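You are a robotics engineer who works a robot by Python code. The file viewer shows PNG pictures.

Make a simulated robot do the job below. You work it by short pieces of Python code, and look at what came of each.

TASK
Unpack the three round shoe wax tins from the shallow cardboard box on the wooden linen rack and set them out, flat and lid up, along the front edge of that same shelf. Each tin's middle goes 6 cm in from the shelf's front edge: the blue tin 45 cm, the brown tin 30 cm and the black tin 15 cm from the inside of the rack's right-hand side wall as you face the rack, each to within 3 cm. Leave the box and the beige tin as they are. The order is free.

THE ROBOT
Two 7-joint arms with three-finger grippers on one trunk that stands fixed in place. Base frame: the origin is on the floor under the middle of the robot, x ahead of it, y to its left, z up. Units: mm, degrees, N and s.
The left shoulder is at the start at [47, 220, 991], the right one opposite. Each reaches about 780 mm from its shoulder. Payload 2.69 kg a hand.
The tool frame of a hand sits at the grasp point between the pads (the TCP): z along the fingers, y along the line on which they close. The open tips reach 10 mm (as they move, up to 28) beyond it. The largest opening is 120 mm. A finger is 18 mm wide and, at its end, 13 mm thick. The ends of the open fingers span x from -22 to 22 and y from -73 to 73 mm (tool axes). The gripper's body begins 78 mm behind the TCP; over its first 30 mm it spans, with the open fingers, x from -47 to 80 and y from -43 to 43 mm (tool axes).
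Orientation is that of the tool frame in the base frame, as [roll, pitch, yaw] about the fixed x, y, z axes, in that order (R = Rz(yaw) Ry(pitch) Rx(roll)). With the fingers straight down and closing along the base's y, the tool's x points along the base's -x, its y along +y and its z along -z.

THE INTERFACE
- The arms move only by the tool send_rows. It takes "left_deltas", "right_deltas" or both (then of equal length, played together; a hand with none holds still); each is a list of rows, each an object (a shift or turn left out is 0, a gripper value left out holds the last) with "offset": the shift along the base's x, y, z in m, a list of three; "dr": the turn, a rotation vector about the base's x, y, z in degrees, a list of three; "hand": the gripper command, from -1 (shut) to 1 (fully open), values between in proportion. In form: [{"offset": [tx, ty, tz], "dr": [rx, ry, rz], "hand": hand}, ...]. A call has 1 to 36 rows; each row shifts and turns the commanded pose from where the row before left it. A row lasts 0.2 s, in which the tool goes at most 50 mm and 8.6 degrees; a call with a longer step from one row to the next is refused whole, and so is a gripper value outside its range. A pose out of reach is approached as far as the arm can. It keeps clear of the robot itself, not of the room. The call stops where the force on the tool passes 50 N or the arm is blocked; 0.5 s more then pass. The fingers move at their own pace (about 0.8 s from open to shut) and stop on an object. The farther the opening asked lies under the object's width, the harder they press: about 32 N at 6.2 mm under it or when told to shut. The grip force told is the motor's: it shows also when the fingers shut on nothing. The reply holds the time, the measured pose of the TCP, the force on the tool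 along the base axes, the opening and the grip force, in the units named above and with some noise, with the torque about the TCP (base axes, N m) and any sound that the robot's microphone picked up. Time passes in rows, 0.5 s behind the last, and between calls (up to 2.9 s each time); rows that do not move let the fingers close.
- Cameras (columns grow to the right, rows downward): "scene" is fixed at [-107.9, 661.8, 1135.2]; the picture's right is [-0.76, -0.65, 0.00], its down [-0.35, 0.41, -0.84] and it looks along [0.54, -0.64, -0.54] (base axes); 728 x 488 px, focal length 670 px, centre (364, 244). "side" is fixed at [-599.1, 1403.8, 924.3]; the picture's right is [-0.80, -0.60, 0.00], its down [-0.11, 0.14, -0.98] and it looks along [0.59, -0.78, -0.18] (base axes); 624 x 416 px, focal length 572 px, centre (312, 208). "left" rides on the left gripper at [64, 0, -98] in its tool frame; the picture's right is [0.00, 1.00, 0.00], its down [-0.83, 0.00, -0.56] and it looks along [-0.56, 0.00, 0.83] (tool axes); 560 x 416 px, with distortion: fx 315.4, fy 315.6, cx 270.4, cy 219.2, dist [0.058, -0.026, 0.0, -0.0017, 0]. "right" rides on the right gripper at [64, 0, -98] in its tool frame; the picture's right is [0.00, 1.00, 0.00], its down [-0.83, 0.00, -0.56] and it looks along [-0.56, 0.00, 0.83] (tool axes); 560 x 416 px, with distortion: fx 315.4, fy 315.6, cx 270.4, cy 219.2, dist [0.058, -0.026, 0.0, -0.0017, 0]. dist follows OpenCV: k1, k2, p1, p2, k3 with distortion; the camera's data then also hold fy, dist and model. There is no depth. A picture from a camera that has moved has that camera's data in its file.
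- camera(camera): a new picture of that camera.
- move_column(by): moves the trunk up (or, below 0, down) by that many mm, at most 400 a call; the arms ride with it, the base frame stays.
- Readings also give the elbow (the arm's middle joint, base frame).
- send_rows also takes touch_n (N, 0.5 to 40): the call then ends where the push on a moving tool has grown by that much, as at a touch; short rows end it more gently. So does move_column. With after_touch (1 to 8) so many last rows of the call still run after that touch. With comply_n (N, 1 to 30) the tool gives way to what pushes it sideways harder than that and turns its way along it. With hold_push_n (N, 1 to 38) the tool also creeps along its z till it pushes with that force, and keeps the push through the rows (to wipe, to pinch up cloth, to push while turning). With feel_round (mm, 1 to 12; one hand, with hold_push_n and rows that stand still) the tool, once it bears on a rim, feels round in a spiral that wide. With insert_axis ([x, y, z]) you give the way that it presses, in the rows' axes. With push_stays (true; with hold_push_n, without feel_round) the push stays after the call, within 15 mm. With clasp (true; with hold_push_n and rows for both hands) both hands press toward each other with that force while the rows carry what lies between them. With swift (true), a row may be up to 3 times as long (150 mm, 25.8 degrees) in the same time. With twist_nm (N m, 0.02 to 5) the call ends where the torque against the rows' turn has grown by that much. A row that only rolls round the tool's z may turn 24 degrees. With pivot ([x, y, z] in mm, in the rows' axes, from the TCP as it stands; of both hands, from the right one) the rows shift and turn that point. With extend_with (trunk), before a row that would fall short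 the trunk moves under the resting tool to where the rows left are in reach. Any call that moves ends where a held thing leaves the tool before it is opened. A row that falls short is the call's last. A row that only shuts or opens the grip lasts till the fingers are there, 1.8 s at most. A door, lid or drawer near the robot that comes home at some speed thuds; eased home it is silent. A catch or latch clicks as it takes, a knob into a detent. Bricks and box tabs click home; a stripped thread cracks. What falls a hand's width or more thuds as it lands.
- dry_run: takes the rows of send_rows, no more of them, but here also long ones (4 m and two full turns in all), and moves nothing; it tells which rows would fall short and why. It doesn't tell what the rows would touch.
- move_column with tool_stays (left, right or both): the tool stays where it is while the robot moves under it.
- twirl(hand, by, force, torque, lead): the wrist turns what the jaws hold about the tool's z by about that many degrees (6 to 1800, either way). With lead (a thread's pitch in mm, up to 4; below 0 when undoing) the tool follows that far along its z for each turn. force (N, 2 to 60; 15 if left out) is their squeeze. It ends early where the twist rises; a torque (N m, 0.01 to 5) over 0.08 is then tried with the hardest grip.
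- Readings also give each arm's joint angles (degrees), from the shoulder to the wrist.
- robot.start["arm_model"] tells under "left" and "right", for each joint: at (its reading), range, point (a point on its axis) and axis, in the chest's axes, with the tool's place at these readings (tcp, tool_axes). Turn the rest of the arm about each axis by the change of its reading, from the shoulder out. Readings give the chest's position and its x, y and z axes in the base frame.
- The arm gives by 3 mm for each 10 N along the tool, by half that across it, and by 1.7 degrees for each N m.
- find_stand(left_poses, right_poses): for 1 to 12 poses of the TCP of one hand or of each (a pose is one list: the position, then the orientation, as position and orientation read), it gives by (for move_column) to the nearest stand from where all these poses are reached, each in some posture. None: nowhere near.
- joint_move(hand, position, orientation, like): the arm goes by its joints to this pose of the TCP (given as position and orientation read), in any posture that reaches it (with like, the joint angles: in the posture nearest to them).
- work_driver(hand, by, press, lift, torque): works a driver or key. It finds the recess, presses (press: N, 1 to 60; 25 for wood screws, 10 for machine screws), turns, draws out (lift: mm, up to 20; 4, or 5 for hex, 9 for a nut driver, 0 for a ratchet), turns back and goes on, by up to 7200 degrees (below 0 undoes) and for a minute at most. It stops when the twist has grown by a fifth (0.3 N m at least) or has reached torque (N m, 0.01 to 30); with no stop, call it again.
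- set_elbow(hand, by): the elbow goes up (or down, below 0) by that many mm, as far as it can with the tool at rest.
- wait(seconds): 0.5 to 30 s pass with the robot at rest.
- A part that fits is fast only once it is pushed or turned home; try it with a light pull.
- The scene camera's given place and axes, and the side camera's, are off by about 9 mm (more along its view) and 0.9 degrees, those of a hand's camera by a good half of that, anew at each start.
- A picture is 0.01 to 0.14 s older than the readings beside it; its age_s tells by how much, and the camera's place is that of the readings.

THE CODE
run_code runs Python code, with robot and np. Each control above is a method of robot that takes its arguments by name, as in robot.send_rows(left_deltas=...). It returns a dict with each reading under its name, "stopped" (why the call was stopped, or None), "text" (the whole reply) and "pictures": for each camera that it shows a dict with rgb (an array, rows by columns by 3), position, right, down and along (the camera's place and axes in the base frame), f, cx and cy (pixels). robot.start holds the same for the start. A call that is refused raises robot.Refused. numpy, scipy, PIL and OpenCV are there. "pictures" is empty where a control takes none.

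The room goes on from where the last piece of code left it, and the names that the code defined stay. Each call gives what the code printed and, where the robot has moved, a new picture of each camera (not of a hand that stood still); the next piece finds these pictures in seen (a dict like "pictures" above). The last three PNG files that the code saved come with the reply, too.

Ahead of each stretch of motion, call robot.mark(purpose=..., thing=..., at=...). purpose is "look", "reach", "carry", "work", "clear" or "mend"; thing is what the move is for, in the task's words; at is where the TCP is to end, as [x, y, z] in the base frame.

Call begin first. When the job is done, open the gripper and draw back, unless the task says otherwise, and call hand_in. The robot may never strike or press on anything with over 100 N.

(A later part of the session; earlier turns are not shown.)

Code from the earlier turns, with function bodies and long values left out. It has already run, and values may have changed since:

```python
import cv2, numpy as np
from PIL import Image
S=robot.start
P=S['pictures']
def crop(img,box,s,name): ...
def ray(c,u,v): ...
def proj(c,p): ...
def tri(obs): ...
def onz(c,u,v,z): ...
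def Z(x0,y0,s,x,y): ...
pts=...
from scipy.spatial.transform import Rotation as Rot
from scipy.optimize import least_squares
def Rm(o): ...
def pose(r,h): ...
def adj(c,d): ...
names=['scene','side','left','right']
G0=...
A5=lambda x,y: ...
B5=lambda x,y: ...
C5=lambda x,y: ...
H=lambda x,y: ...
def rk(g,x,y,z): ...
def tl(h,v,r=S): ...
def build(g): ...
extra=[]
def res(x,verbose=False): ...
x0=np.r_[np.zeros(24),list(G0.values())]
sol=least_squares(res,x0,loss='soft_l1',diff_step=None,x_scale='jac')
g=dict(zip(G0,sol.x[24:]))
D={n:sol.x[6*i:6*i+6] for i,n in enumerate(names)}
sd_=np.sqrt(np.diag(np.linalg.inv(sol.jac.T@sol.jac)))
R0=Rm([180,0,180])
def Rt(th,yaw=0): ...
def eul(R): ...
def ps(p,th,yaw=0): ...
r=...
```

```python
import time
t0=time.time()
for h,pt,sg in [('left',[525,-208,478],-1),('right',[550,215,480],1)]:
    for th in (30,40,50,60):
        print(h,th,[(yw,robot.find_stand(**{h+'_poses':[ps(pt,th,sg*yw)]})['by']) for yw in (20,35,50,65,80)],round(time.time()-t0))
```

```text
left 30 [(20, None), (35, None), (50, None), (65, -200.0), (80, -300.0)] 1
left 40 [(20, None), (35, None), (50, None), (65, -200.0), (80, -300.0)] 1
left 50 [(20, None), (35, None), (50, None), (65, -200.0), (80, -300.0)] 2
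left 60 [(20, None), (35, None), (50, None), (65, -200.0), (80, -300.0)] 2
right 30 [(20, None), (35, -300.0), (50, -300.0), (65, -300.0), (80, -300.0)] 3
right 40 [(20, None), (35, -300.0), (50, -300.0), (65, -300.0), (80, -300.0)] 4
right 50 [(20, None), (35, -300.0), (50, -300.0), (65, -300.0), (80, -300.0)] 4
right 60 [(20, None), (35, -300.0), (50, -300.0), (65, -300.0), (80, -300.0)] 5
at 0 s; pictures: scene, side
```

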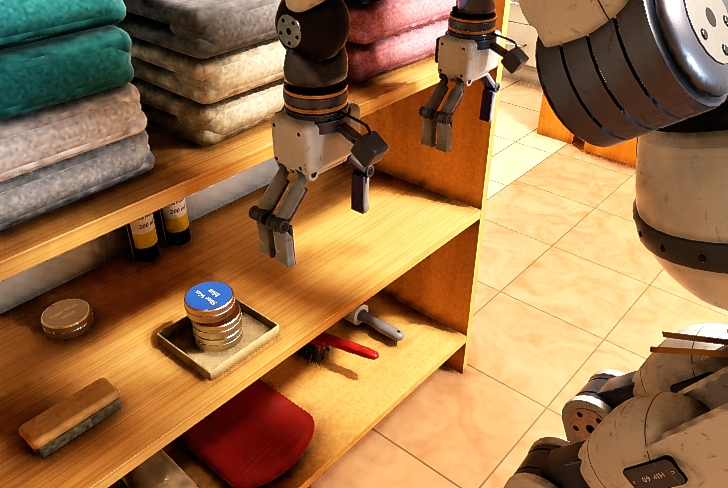

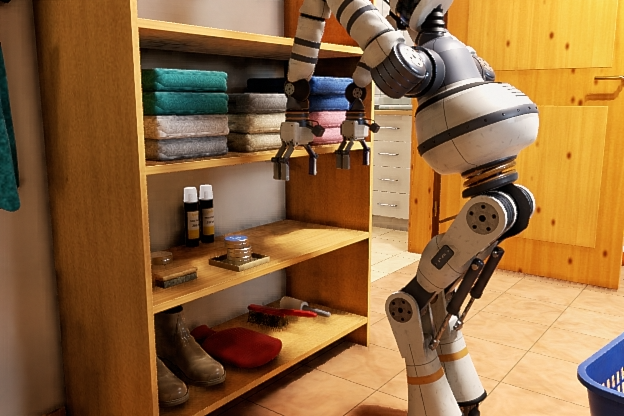

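```python
for th in (35,45):
    print('right mirrored',th,[(yw,robot.find_stand(right_poses=[ps([525,213,478],th,yw)])['by']) for yw in (0,20,30,40,50,60,70)])
    print('left w/ park',th,[(yw,robot.find_stand(left_poses=[ps([525,-213,478],th,-yw)],right_poses=[ps([300,-400,600],0)])['by']) for yw in (0,20,30,40,50,60,70)])
# shoulder place by reach limits
def lim(by,dirv,c0):
    lo,hi=350,900
    for _ in range(8):
        m=(lo+hi)/2;w=np.array(c0)+m*np.array(dirv);th=np.degrees(np.arctan2(dirv[0],-dirv[2]))
        p=w+Rt(th)[:,2]*220
        b=robot.find_stand(left_poses=[ps(p,th)])['by']
        if b is not None and b>=by-1: lo=m
        else: hi=m
    return (np.array(c0)+lo*np.array(dirv)).round()
for by in (0,-100,-200,-300,-361):
    print(by,[lim(by,[np.sin(a),0,-np.cos(a)],[47,220,991+by]).tolist() for a in np.radians([15,35,55,70])])
print(robot.dry_run(left_deltas=[{'offset':[0.2,0,-0.25],'dr':[0,-35,0]}])['text'])
```

```text
right mirrored 35 [(0, None), (20, None), (30, None), (40, -300.0), (50, -300.0), (60, -300.0), (70, -300.0)]
left w/ park 35 [(0, None), (20, None), (30, None), (40, None), (50, None), (60, None), (70, -200.0)]
right mirrored 45 [(0, None), (20, None), (30, None), (40, -300.0), (50, -300.0), (60, -300.0), (70, -300.0)]
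left w/ park 45 [(0, None), (20, None), (30, None), (40, None), (50, None), (60, None), (70, -200.0)]
0 [[164.0, 220.0, 553.0], [308.0, 220.0, 618.0], [420.0, 220.0, 730.0], [475.0, 220.0, 835.0]]
-100 [[166.0, 220.0, 447.0], [314.0, 220.0, 509.0], [432.0, 220.0, 621.0], [491.0, 220.0, 729.0]]
-200 [[167.0, 220.0, 345.0], [319.0, 220.0, 402.0], [445.0, 220.0, 513.0], [509.0, 220.0, 623.0]]
-300 [[172.0, 220.0, 224.0], [380.0, 220.0, 216.0], [536.0, 220.0, 349.0], [614.0, 220.0, 485.0]]
-361 [[138.0, 220.0, 292.0], [349.0, 220.0, 199.0], [503.0, 220.0, 311.0], [590.0, 220.0, 432.0]]
every row is in reach
at 0 s; pictures: scene, side
```

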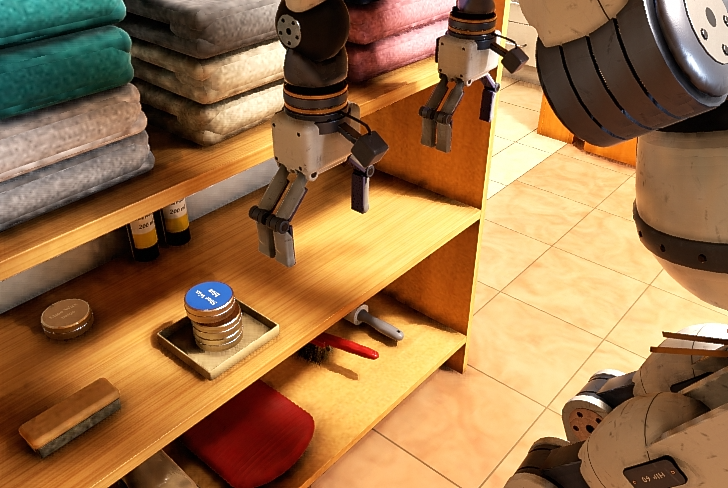

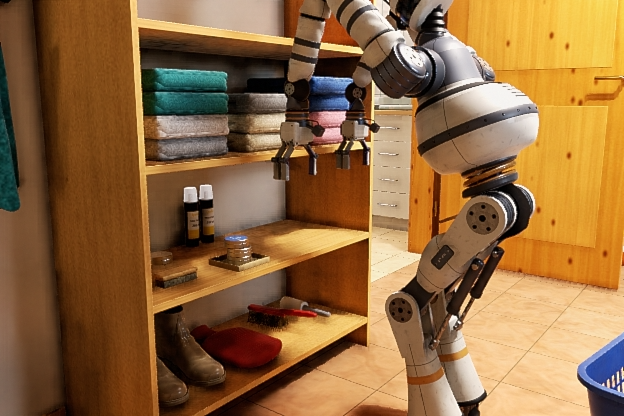

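```python
C={n:adj(P[n],D[n]) for n in names}
print('basket',[onz(C['side'],578,378,z) for z in (200,300,400)],[onz(C['side'],623,338,z) for z in (200,300,400)])
print('door',onz(C['side'],620,290,0),onz(C['side'],440,262,0))
def ony(c,u,v,y):
    o,d=ray(c,u,v);return (o+d*(y-o[1])/d[1]).round(1)
print('hip',ony(C['side'],484,215,170),'knee',ony(C['side'],401,309,160))
def circ(c,r,z,n=120):
    a=np.linspace(0,2*np.pi,n);return np.stack([c[0]+r*np.cos(a),c[1]+r*np.sin(a),np.full(n,z)],1)
def over(c,curves,box,s,name,gamma=1.0):
    im=Image.fromarray(c['rgb']).crop(box); im=np.array(im.resize((im.width*s,im.height*s),Image.BICUBIC))
    im=np.ascontiguousarray((255*(im/255.)**gamma).astype(np.uint8))
    for cu in curves:
        uv=(proj(c,cu)-np.array(box[:2])+0.5)*s
        for q in uv:
            if np.abs(q).max()<1e4: cv2.circle(im,(int(q[0]),int(q[1])),1,(0,255,0),-1)
    Image.fromarray(im).save(name)
cs=[circ((572.8,220.5),35,522.4),circ((572.8,220.5),35,498),circ((558,220.5),35,498),circ((559,220),35,473.5),circ((559,220),35,449)]
over(C['left'],cs,(220,185,340,305),8,'a.png');over(C['scene'],cs,(150,270,290,390),8,'b.png')
print(robot.dry_run(right_deltas=[{'offset':[-0.051,-0.212,0.012]}])['text'])
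```

```text
basket [array([-315.3, -149. ,  200. ]), array([-355. ,   65.2,  300. ]), array([-394.8,  279.3,  400. ])] [array([-363.9, -512.9,  200. ]), array([-396.9, -248.5,  300. ]), array([-429.9,   16. ,  400. ])]
door [ -181.9 -1687.      0. ] [  742.6 -1607.8     0. ]
hip [-152.6  170.   671.9] knee [ 52. 160. 401.]
every row is in reach
at 0 s; pictures: scene, side, a.png, b.png
```

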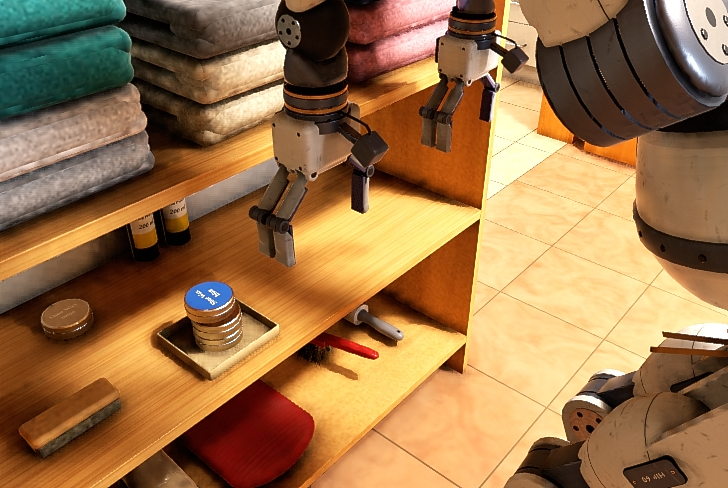

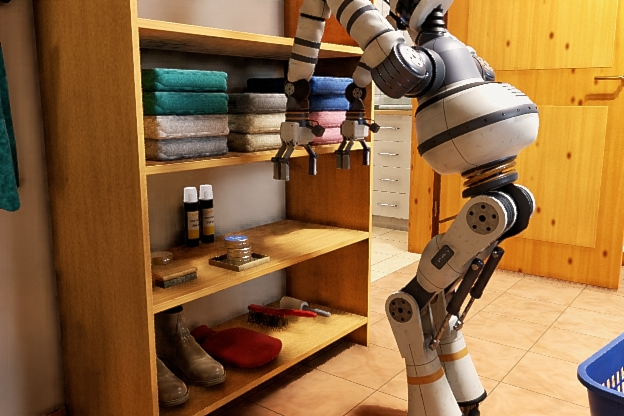

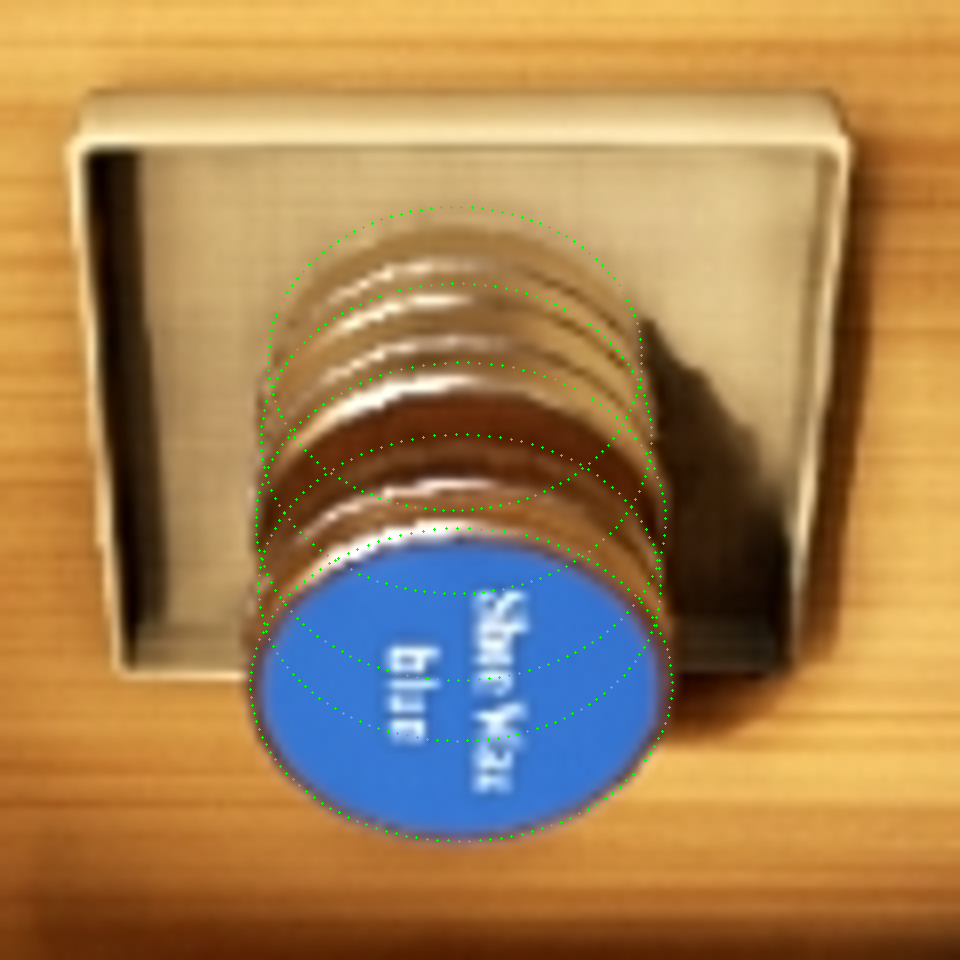

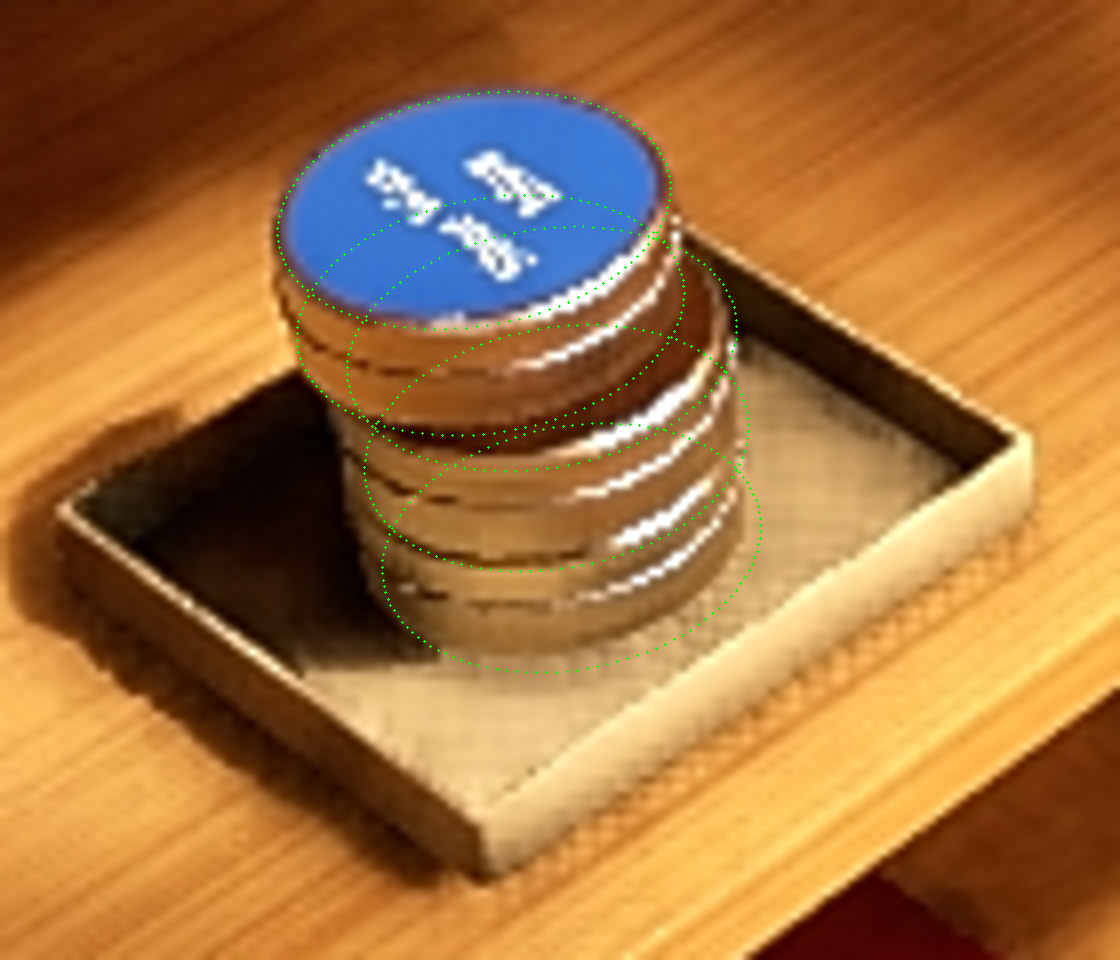

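```python
from scipy.interpolate import PchipInterpolator
st=S
def show(r,h='left'):
    print('stopped:',r['stopped'],{k.replace(h+'_',''):r[k] for k in r if k.startswith(h+'_')},'chest',r.get('chest position'))
def ease(n):
    t=np.linspace(0,1,n+1);return t-np.sin(2*np.pi*t)/(2*np.pi)*0.8
def rows_from(Ps,Rs,ops=None):
    rows=[]
    for i in range(1,len(Ps)):
        r={'offset':[float(v) for v in (Ps[i]-Ps[i-1])/1000],'dr':[float(v) for v in np.degrees(Rot.from_matrix(Rs[i]@Rs[i-1].T).as_rotvec())]}
        if ops is not None: r['hand']=float(ops/60-1)
        rows.append(r)
    return rows
p0,R_=pose(S,'right');p1=np.array([335,-340,735.])
robot.mark(purpose='clear',thing="right hand, out of the way to the tins' places",at=p1.tolist())
st=robot.send_rows(right_deltas=rows_from([p0+(p1-p0)*s for s in ease(9)],[R_]*10));show(st,'right')
if st['stopped'] is None:
    robot.mark(purpose='reach',thing='blue tin',at=[346,212,493])
    st=robot.move_column(by=-240);print(st['text'])
```

```text
stopped: None {'position': [335.2, -341.3, 734.6], 'orientation': [179.9, 0.1, 180.0], 'ft_force': [0.8, 0.5, 0.3], 'wrist_torque': [-0.01, 0.03, 0.03], 'opening': 120.1, 'gripper_force': 0.1, 'joint angles': [169.4, 18.4, -15.7, 123.8, -16.8, -18.4, -7.5], 'elbow': [230.3, -321.1, 1202.3]} chest [29.1, -0.7, 999.7]
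t: 5.8
left_position: [309.3, 211.8, 419.2]
left_orientation: [179.9, -16.3, 180.0]
left_ft_force: [-0.7, 0.6, -0.1]
left_wrist_torque: [0.0, -0.01, -0.01]
left_opening: 120.0
left_gripper_force: 0.0
left_joint angles: [169.5, -2.1, 0.9, 128.0, 3.8, -15.3, -1.8]
left_elbow: [348.3, 211.5, 901.2]
right_position: [335.0, -341.2, 495.5]
right_orientation: [180.0, 0.0, 179.9]
right_ft_force: [-0.2, 0.3, -0.5]
right_wrist_torque: [-0.03, 0.01, 0.07]
right_opening: 120.1
right_gripper_force: 0.0
right_joint angles: [169.7, -19.1, -45.3, 135.3, 81.7, -45.5, -98.5]
right_elbow: [334.2, -145.4, 900.8]
trunk travel left (down, up): [-121.0, 317.0]
chest position: [85.1, 0.4, 761.2]
chest axes: [[0.738, 0.0, -0.6748], [0.0, 1.0, 0.0], [0.6748, 0.0, 0.738]]
the left hand was carried 36.0 mm aside
at 6 s; pictures: scene, right, left, side
```

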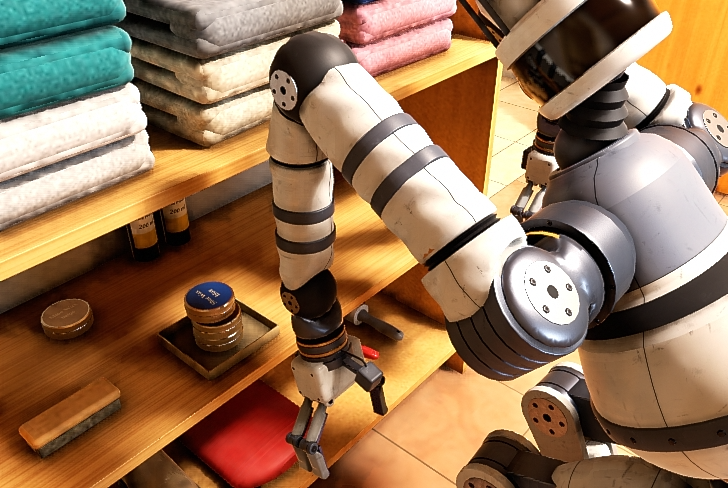

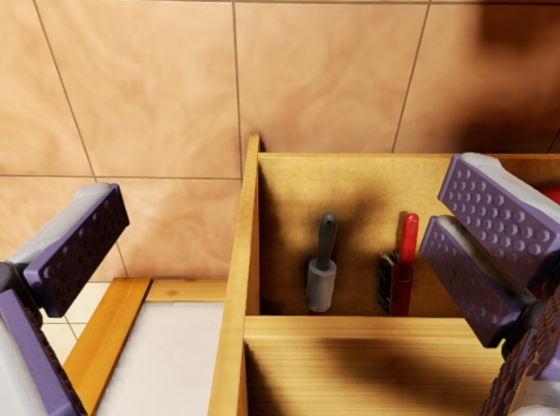

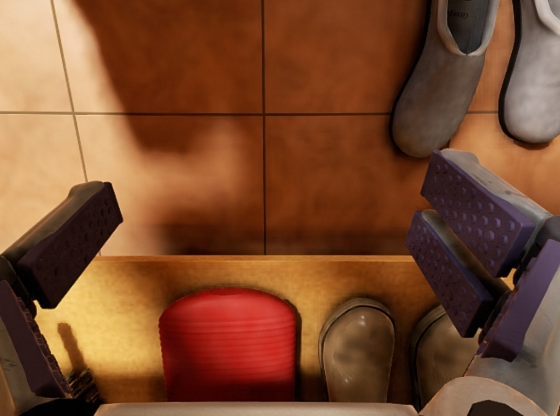

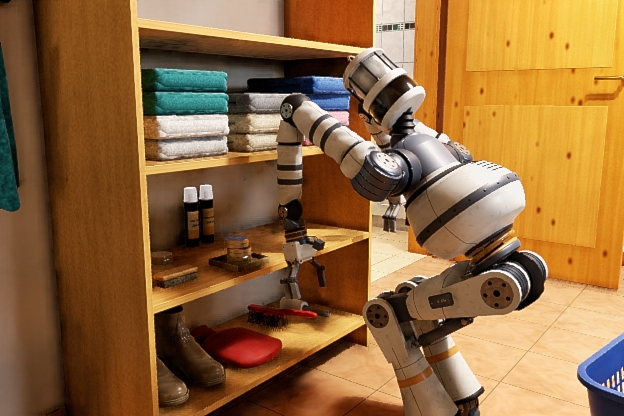

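```python
AM=S['arm_model']
def fk(q,h='left',r=None):
    r=r or st;m=AM[h];T=np.eye(4);pts_=[]
    for i in range(7):
        a=np.array(m['axis'][i]);a/=np.linalg.norm(a);p=np.array(m['point'][i])
        pts_.append(T[:3,:3]@p+T[:3,3])
        R=Rot.from_rotvec(a*np.radians(q[i]-m['at'][i])).as_matrix();Ti=np.eye(4);Ti[:3,:3]=R;Ti[:3,3]=p-R@p;T=T@Ti
    Cx=np.array(r['chest axes']).T;c=np.array(r['chest position'])
    return c+Cx@(T[:3,:3]@np.array(m['tcp'])+T[:3,3]),Cx@T[:3,:3]@np.array(m['tool_axes']).T,np.array([c+Cx@p for p in pts_])
p,R,J=fk(st['left_joint angles']);print(p,eul(R),J.round())
def ik(p,R,q0,elbow=None,h='left'):
    rg=np.array(AM[h]['range'])
    def f(q):
        a,B,J=fk(q,h);r=list(a-p)+list(200*Rot.from_matrix(B@R.T).as_rotvec())
        r+=list(0.01*(J[3]-elbow)) if elbow is not None else list(0.01*(q-q0))
        return r
    s=least_squares(f,np.clip(q0,rg[:,0]+.1,rg[:,1]-.1),bounds=(rg[:,0],rg[:,1]));return s.x,np.linalg.norm(s.fun[:6])
def dry(wps,r=None):
    p,R=pose(r or st,'left');return robot.dry_run(left_deltas=rows_from([p]+[np.array(w[0],float) for w in wps],[R]+[Rt(*w[1:]) for w in wps]))['text']
print(dry([([400,216,510],15),([520,220,560],40),([563,220,534],40),([555,220,555],40),([525,87,540],40),([521,87,482],40)]))
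print(dry([([400,216,510],15),([553,220,485],38),([540,220,530],38),([525,-63,530],38,-30),([525,-63,482],38,-30),([525,-63,530],38,-30),([526,-205,520],38,-60),([526,-205,482],38,-60)]))
q0=np.array(st['left_joint angles'])
for w in [([520,220,560],40),([563,220,534],40),([521,87,482],40),([525,-63,482],38,-30),([526,-205,482],38,-60)]:
  for e in ([300,450,800],[330,220,950]):
    q,er=ik(np.array(w[0]),Rt(*w[1:]),q0+np.array([-10,20,20,0,0,0,0]),np.array(e));J=fk(q)[2];print(w,q.round(),round(er,1),J[3].round(),J[5].round())
```

```text
[311.41276224 211.65941287 419.63924816] [179.89390634567496, -16.239227807976235, 179.87779052647522] [[100. 155. 748.]
 [100. 221. 748.]
 [170. 217. 800.]
 [349. 210. 900.]
 [376. 209. 814.]
 [373. 211. 631.]
 [358. 211. 578.]]
every row is in reach
every row is in reach
([520, 220, 560], 40) [156.  58.  59. 132.  50.  65. -94.] 0.0 [267. 454. 804.] [378. 220. 729.]
([520, 220, 560], 40) [170.  51.  41. 132.  50.  56. -85.] 0.1 [270. 435. 852.] [378. 220. 729.]
([563, 220, 534], 40) [151.  52.  58. 121.  48.  59. -95.] 0.0 [290. 437. 797.] [421. 220. 703.]
([563, 220, 534], 40) [170.  39.  32. 121.  47.  44. -78.] 0.0 [301. 393. 872.] [421. 220. 703.]
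([521, 87, 482], 40) [135.  29.  67. 121.  39.  77. -74.] 0.0 [367. 339. 747.] [379.  87. 651.]
([521, 87, 482], 40) [168.  -3.  27. 121.  41.  44. -32.] 0.0 [350. 193. 898.] [379.  87. 651.]
([525, -63, 482], 38, -30) [ 132.   14.   73.  105.   46.   60. -102.] 0.0 [389. 263. 735.] [407.   5. 656.]
([525, -63, 482], 38, -30) [163.  -9.  37. 105.  45.  29. -61.] 0.0 [358. 159. 872.] [407.   5. 656.]
([526, -205, 482], 38, -60) [ 129.   -6.   75.   74.   72.   41. -149.] 0.0 [386. 164. 723.] [458. -87. 656.]
([526, -205, 482], 38, -60) [ 153.  -20.   41.   74.  111.   12. -150.] 0.0 [358. 103. 819.] [458. -87. 656.]
at 6 s; pictures: scene, side
```

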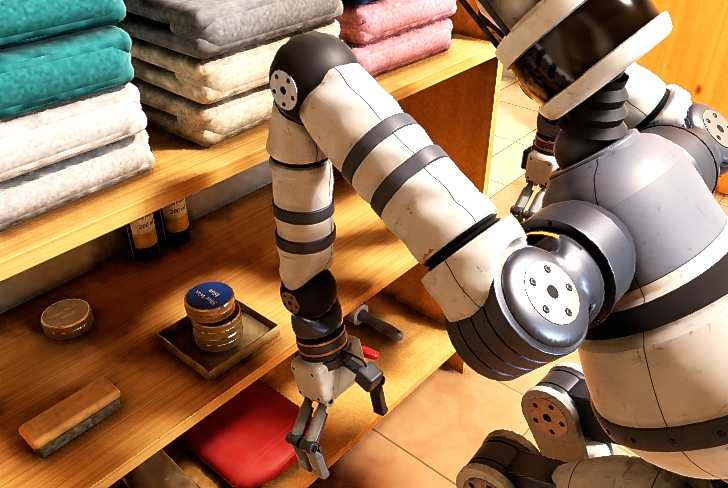

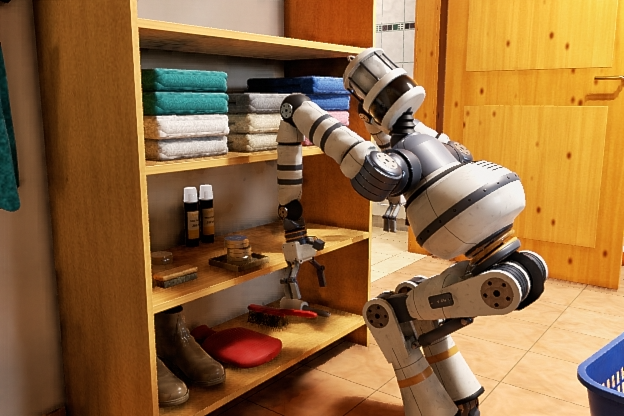

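```python
def thyaw(R):
    yw=np.degrees(np.arctan2(-R[0,1],R[1,1]));z=Rot.from_euler('z',-yw,degrees=True).apply(R[:,2]);return np.degrees(np.arctan2(z[0],-z[2])),yw
def path(wps,v=22.,w=4.4,nmin=3):
    p,R=pose(st,'left');K=np.array([list(p)+list(thyaw(R))]+[list(a[0])+[a[1],a[2] if len(a)>2 else 0] for a in wps],float)
    d=np.maximum(np.linalg.norm(np.diff(K[:,:3],axis=0),axis=1)/v,np.linalg.norm(np.diff(K[:,3:],axis=0),axis=1)/w);s=np.r_[0,np.cumsum(d)]
    n=max(nmin,int(np.ceil(s[-1])))
    while True:
        Q=PchipInterpolator(s/s[-1],K)(ease(n));Ps=list(Q[:,:3]);Rs=[R]+[Rt(*q[3:]) for q in Q[1:]]
        rw=rows_from(Ps,Rs)
        if max(np.linalg.norm(r['offset']) for r in rw)<.047 and max(np.linalg.norm(r['dr']) for r in rw)<8.3: return Ps,Rs
        n+=1
def go(wps,op=None,v=22.,nmin=3,**kw):
    global st
    Ps,Rs=path(wps,v=v,nmin=nmin);rw=rows_from(Ps,Rs,op)
    t=robot.dry_run(left_deltas=rw)['text']
    if t!='every row is in reach': raise RuntimeError(t)
    st=robot.send_rows(left_deltas=rw,**kw);show(st);return st['stopped'] is None
views={'low':(st,dict(seen))}
robot.mark(purpose='reach',thing='blue tin',at=[563,220,534])
go([([517,220.5,551],40)],op=92)
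```

```text
stopped: None {'position': [517.7, 221.2, 549.6], 'orientation': [-179.8, 39.7, -179.9], 'ft_force': [0.1, -0.2, 0.1], 'wrist_torque': [0.0, 0.0, 0.02], 'opening': 92.0, 'gripper_force': 0.1, 'joint angles': [149.9, 59.4, 63.6, 132.0, -131.8, -66.7, 84.5], 'elbow': [265.6, 458.5, 789.0]} chest [84.7, 0.1, 760.1]
at 11 s; pictures: scene, left, side
```

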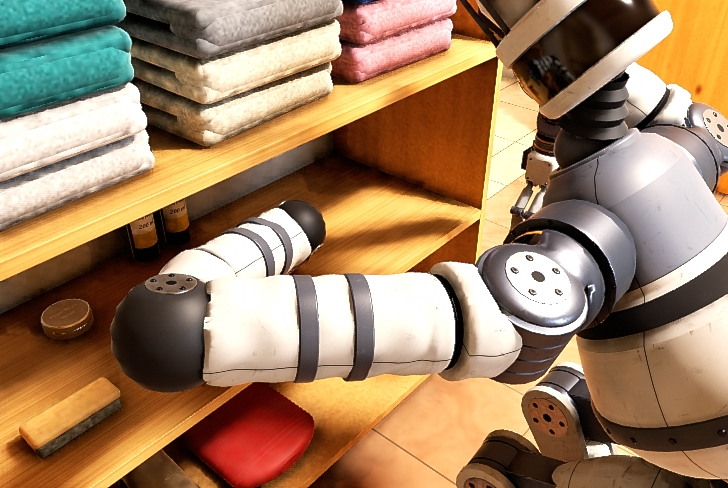

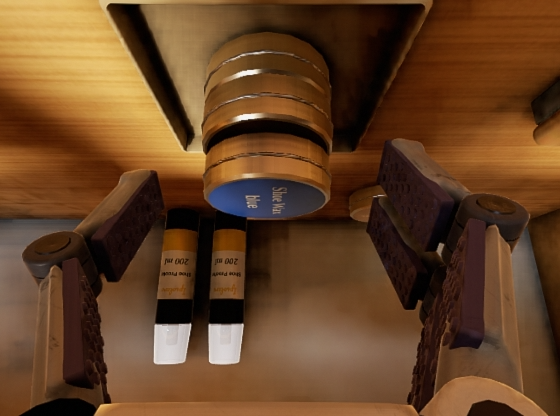

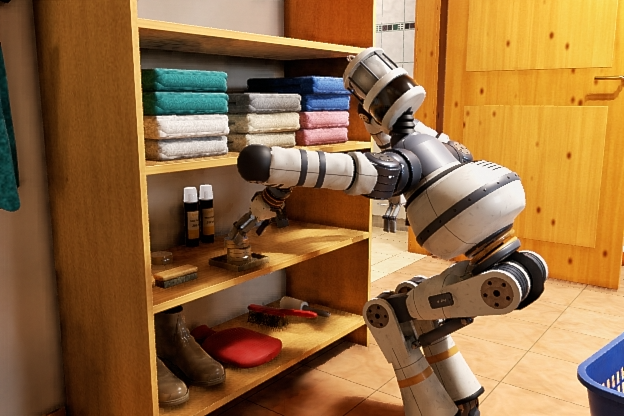

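```python
views['pre']=(st,dict(seen))
cl=adj(seen['left'],D['left'])
def seg(a,b,n=40): return np.linspace(np.array(a,float),np.array(b,float),n)
def pads(r,ext,op=None):
    y=(op or r['left_opening'])/2;out=[]
    for x0,x1,yy in [(-9,9,-y),(4,22,y),(-22,-4,y)]:
        out+=[seg(tl('left',(x0,yy,ext),r),tl('left',(x1,yy,ext),r),12),seg(tl('left',(x0,yy,ext),r),tl('left',(x0,yy,ext-36),r),20),seg(tl('left',(x1,yy,ext),r),tl('left',(x1,yy,ext-36),r),20)]
    return out
def boxc(g): 
    c=[rk(g,'fx','fy0','fz'),rk(g,'fx','fy1','fz'),rk(g,'fbx','fy1','fz'),rk(g,'fbx','fy0','fz')];return [seg(c[i],c[(i+1)%4]) for i in range(4)]
cs=[circ((572.8,220.5),35,522.4),circ((572.8,220.5),35,498),circ((562,221),35,498),circ((562,221),35,473.5),circ((562,221),35,449)]
over(cl,cs+pads(st,20.5)+boxc(g),(80,0,470,320),4,'a.png',0.7)
over(adj(seen['side'],D['side']),pads(st,20.5),(200,180,300,280),10,'b.png',0.7)
```

```text
at 11 s; pictures: a.png, b.png
```

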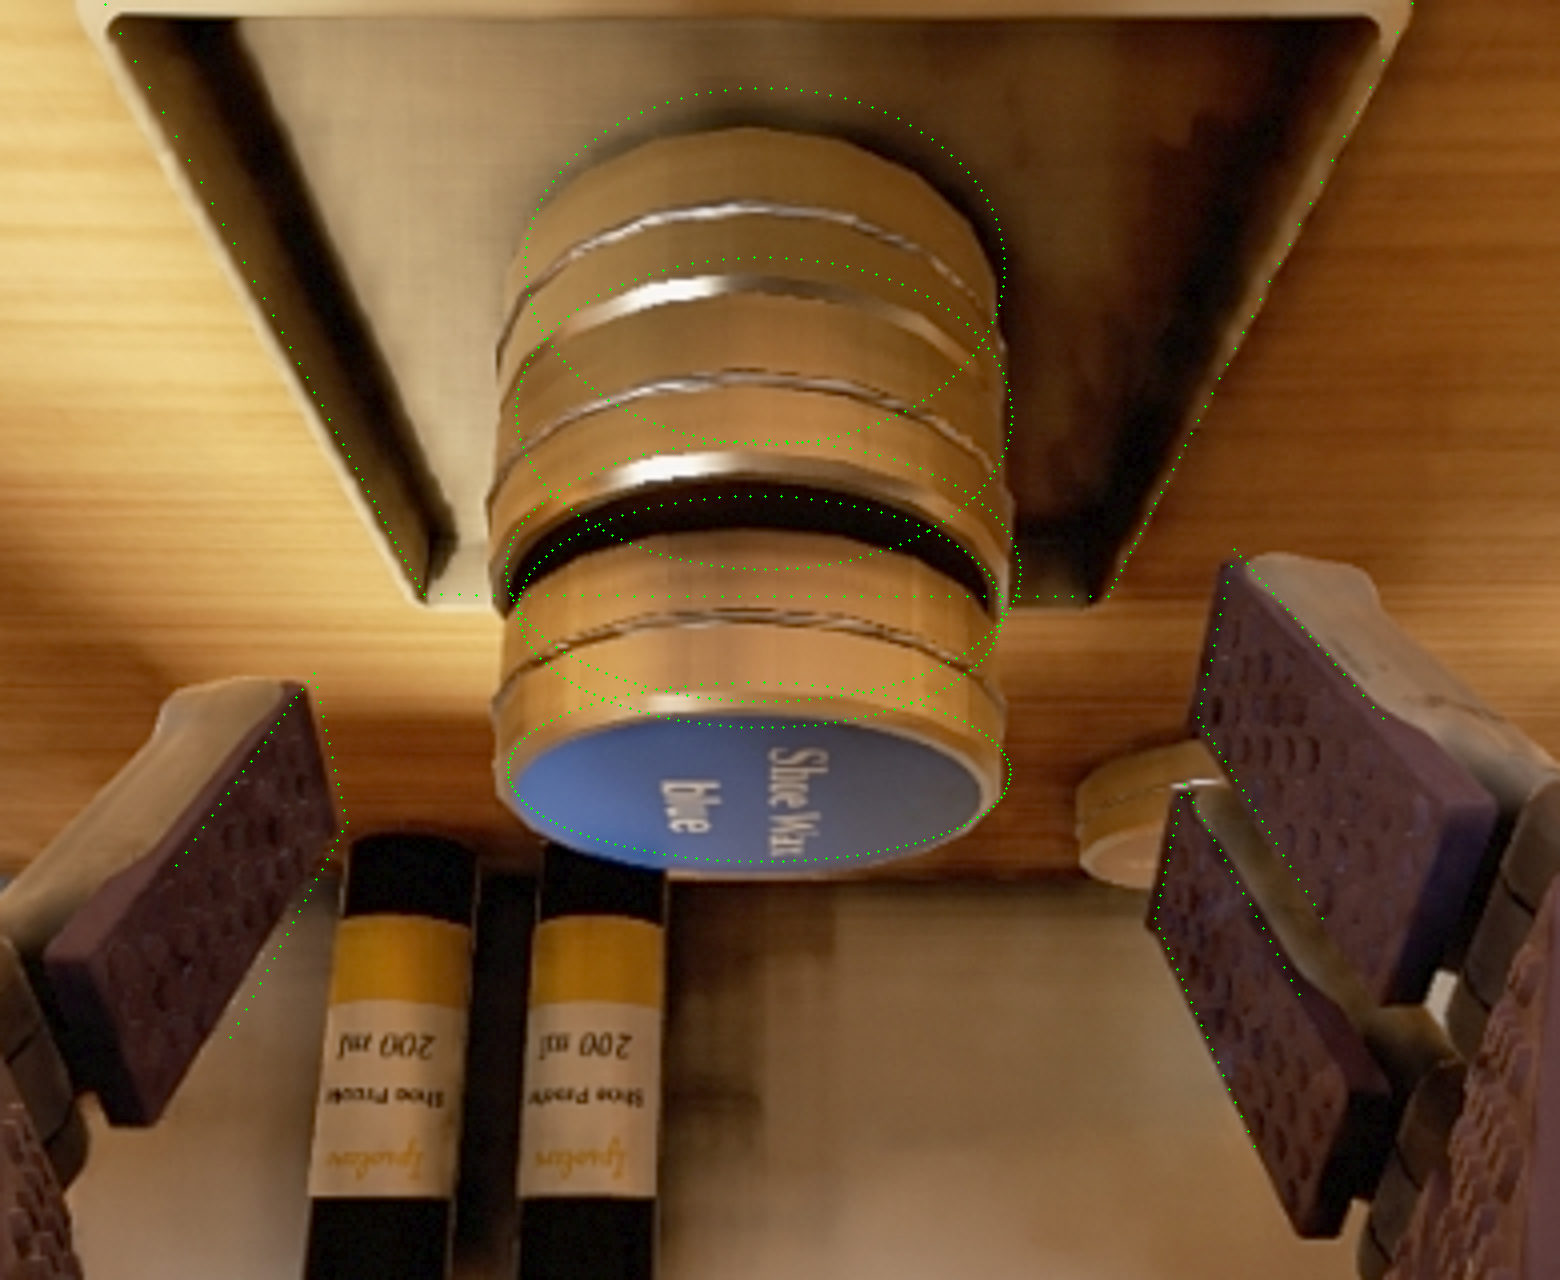

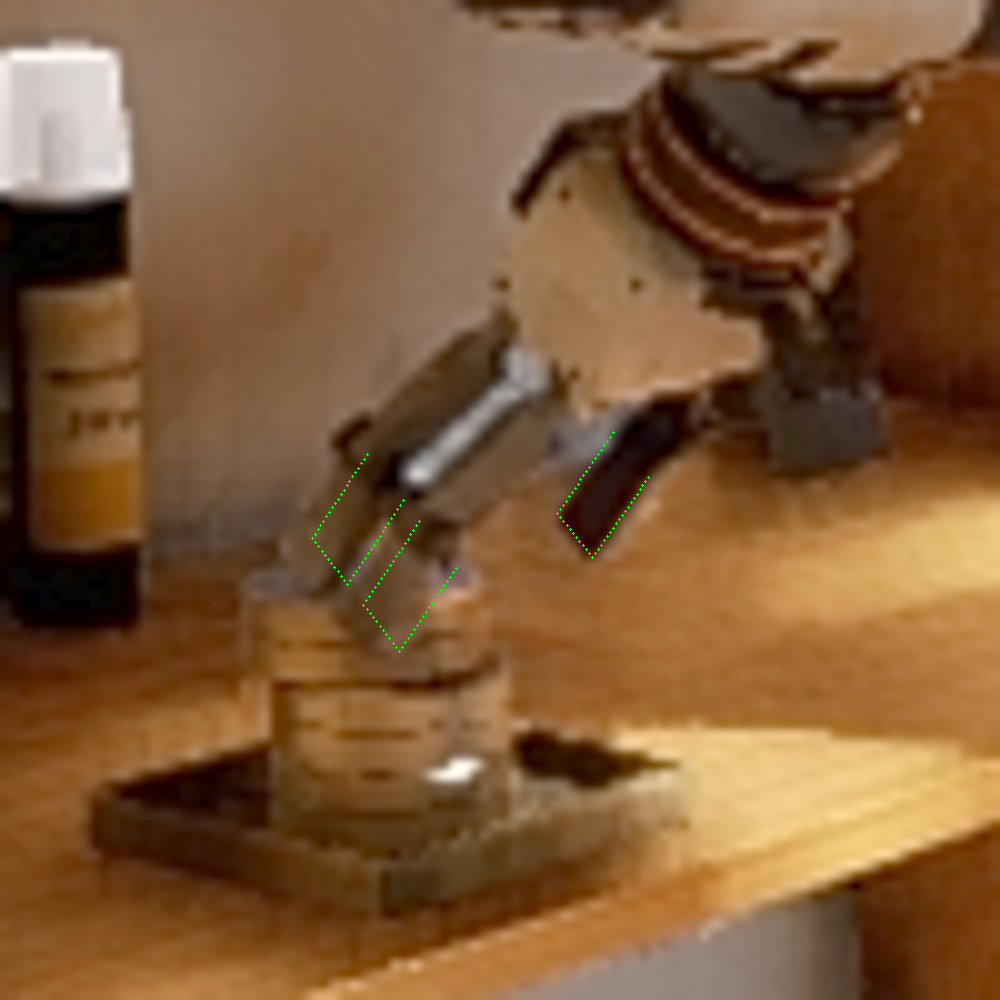

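```python
F=lambda x,y:Z(80,0,4,x,y); E=lambda x,y:Z(220,185,8,x,y); Sx=lambda x,y:Z(150,270,8,x,y)
c0=C['left']
print('box',[tri([(cl,*F(*a)),(c0,*E(*b))]) for a,b in [((105,17),(80,149)),((1380,17),(841,148)),((420,605),(120,675)),((1098,606),(798,675))]])
def fitc(obs,x0,r=None):
    def f(x):
        out=[]
        for c,uv in obs:
            U=proj(c,circ(x[:2],r or x[3],x[2],720));i=np.argmin(np.linalg.norm(U-uv,axis=1));i=min(max(i,1),718);t=U[i+1]-U[i-1];t/=np.linalg.norm(t);d=np.array(uv)-U[i];out.append(t[0]*d[1]-t[1]*d[0])
        return out
    s=least_squares(f,x0,diff_step=1e-4);return s.x.round(1),np.abs(s.fun).max().round(1)
print('label',fitc([(cl,F(*a)) for a in [(515,792),(985,792),(750,714),(750,871),(600,733),(900,732)]]+[(c0,E(*a)) for a in [(262,690),(660,690),(460,541),(460,836)]],[573,220,524,33]))
print('blue seam',fitc([(cl,F(*a)) for a in [(495,700),(600,638),(750,615),(900,637),(1005,705)]]+[(c0,E(*a)) for a in [(455,484),(340,513)]],[573,220,513,35.5]))
print('brown seam',fitc([(cl,F(*a)) for a in [(490,500),(600,404),(750,376),(900,404),(1011,500)]]+[(c0,E(*a)) for a in [(455,340),(340,370)]],[562,220,489,35.5]))
print('black seam',fitc([(cl,F(*a)) for a in [(498,355),(600,241),(750,206),(900,243),(1003,350)]]+[(c0,E(*a)) for a in [(455,263),(340,295)]],[562,220,465,35.5]))
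print('blue bottom',fitc([(cl,F(*a)) for a in [(510,615),(600,552),(750,527),(900,553),(990,610)]]+[(c0,E(455,440))],[573,220,500],r=35))
print('black bottom',fitc([(cl,F(*a)) for a in [(510,270),(600,167),(750,127),(900,167),(995,280)]]+[(c0,E(455,224))],[562,220,452],r=35))
cr=adj(views['low'][1]['right'],D['right'])
print('corner',tri([(cr,244.5,337),(C['right'],*pts['corner']['right'])]))
```

```text
box [(array([501. , 156.7, 468.9]), [0.9, 0.9]), (array([503.1, 283.8, 465.4]), [1.6, 1.6]), (array([619.5, 155.5, 468.3]), [0.2, 0.2]), (array([620.8, 285.6, 467. ]), [1.7, 1.7])]
label (array([570. , 219.5, 526.2,  32.2]), np.float64(1.0))
blue seam (array([570.1, 219.3, 515.9,  35.8]), np.float64(0.7))
brown seam (array([556.1, 219.5, 494.2,  34.8]), np.float64(0.5))
black seam (array([554.4, 219.4, 473.4,  34.5]), np.float64(0.6))
blue bottom (array([569.3, 219.6, 504.6]), np.float64(0.5))
black bottom (array([558.8, 219.3, 458.5]), np.float64(1.4))
corner (array([ 471.1, -361.4,  447. ]), [0.7, 0.7])
at 11 s; pictures: none, as the robot has not moved
```

```python
robot.mark(purpose='reach',thing='blue tin',at=[559.5,220,536.5])
go([([559.5,220,536.5],40)],v=10)
```

```text
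stopped: None {'position': [559.7, 219.7, 537.0], 'orientation': [179.8, 40.0, 179.8], 'ft_force': [0.0, -0.4, 0.5], 'wrist_torque': [-0.01, 0.0, -0.01], 'opening': 92.0, 'gripper_force': 0.1, 'joint angles': [147.2, 54.1, 63.2, 121.9, -132.2, -61.7, 82.5], 'elbow': [287.8, 441.8, 785.8]} chest [84.8, 0.1, 760.1]
at 12 s; pictures: scene, left, side
```

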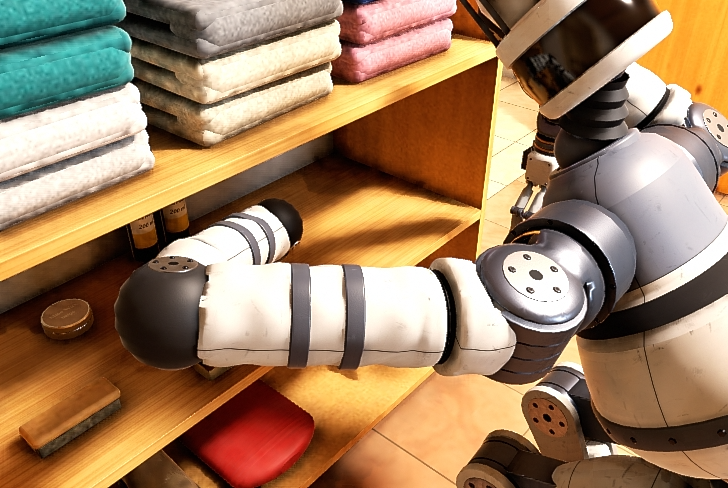

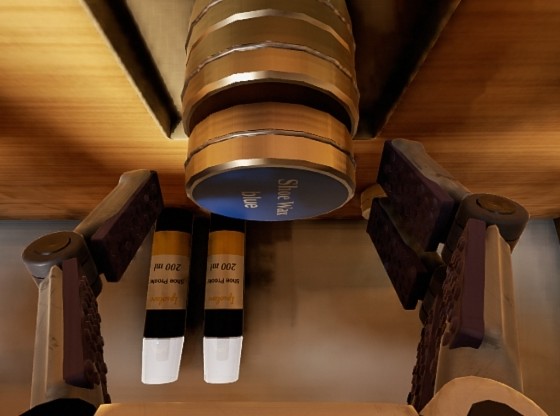

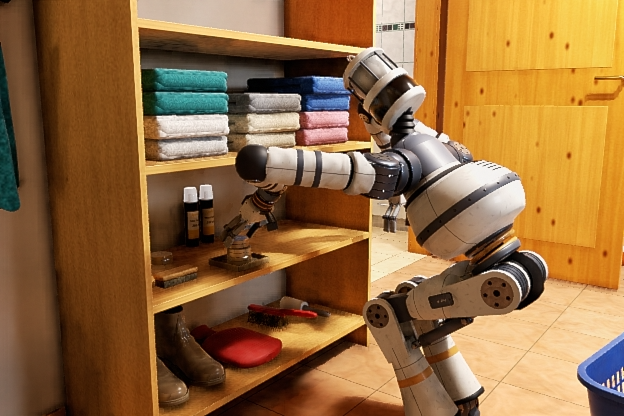

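```python
views['g1']=(st,dict(seen))
cl2=adj(seen['left'],D['left'])
cs=[circ((571.5,219.5),32.6,525.4),circ((571.5,219.5),36.2,515),circ((562,219.5),36.2,490.5),circ((562,219.5),36.2,467.5)]
over(cl2,cs+pads(st,24.8,72)+boxc(g),(80,0,470,320),4,'a.png',0.7)
```

```text
at 12 s; pictures: a.png
```

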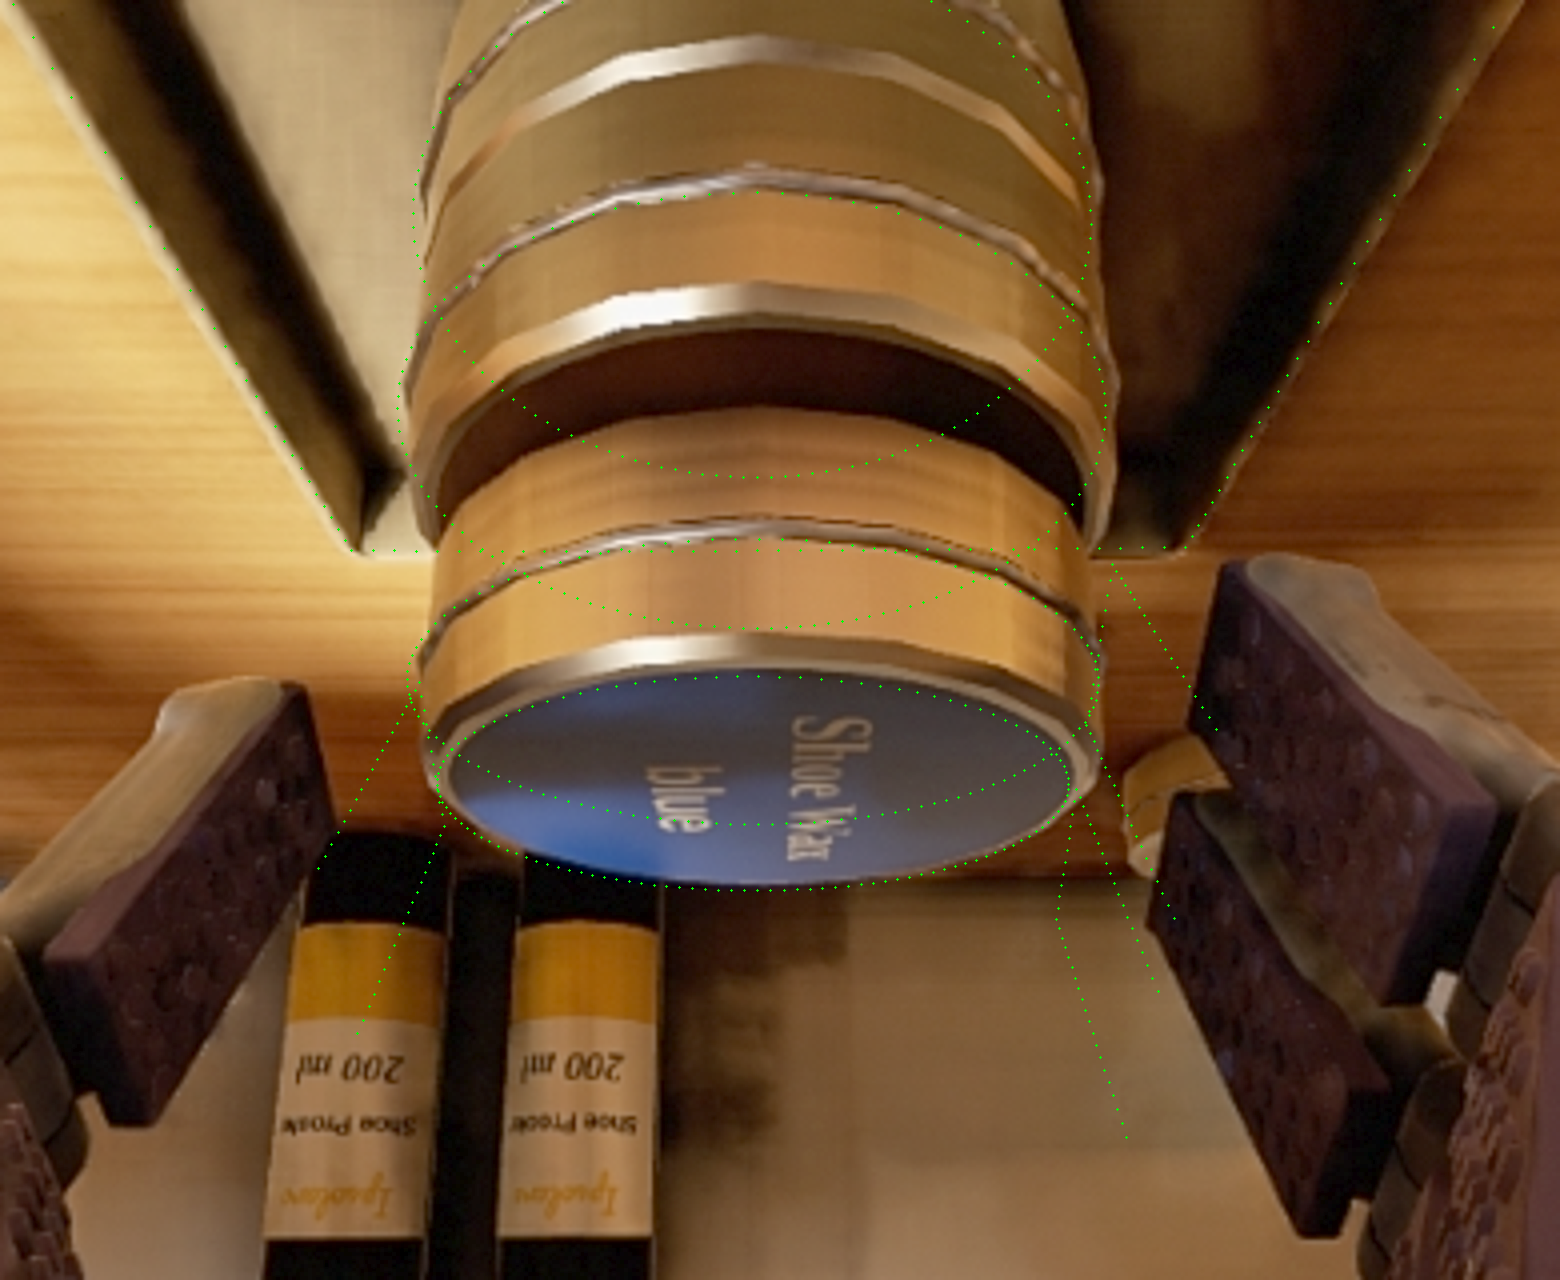

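```python
def grip(op):
    global st
    st=robot.send_rows(left_deltas=[{'hand':float(op/60-1)}]);show(st)
grip(58)
cl2=adj(st['pictures']['left'],D['left']) if 'left' in st['pictures'] else adj(robot.camera(camera='left')['pictures']['left'],D['left'])
over(cl2,cs,(80,0,470,320),3,'a.png',0.7)
```

```text
stopped: None {'position': [559.7, 219.7, 537.1], 'orientation': [179.8, 40.1, 179.7], 'ft_force': [0.0, 0.8, 0.9], 'mean force': [-0.13, 0.1, 0.15], 'wrist_torque': [0.03, -0.03, 0.0], 'opening': 71.6, 'gripper_force': 31.9, 'joint angles': [147.2, 54.1, 63.2, 121.9, -132.2, -61.7, 82.6], 'elbow': [287.8, 441.8, 785.8]} chest [84.7, 0.1, 760.1]
at 13 s; pictures: scene, left, side, a.png
```

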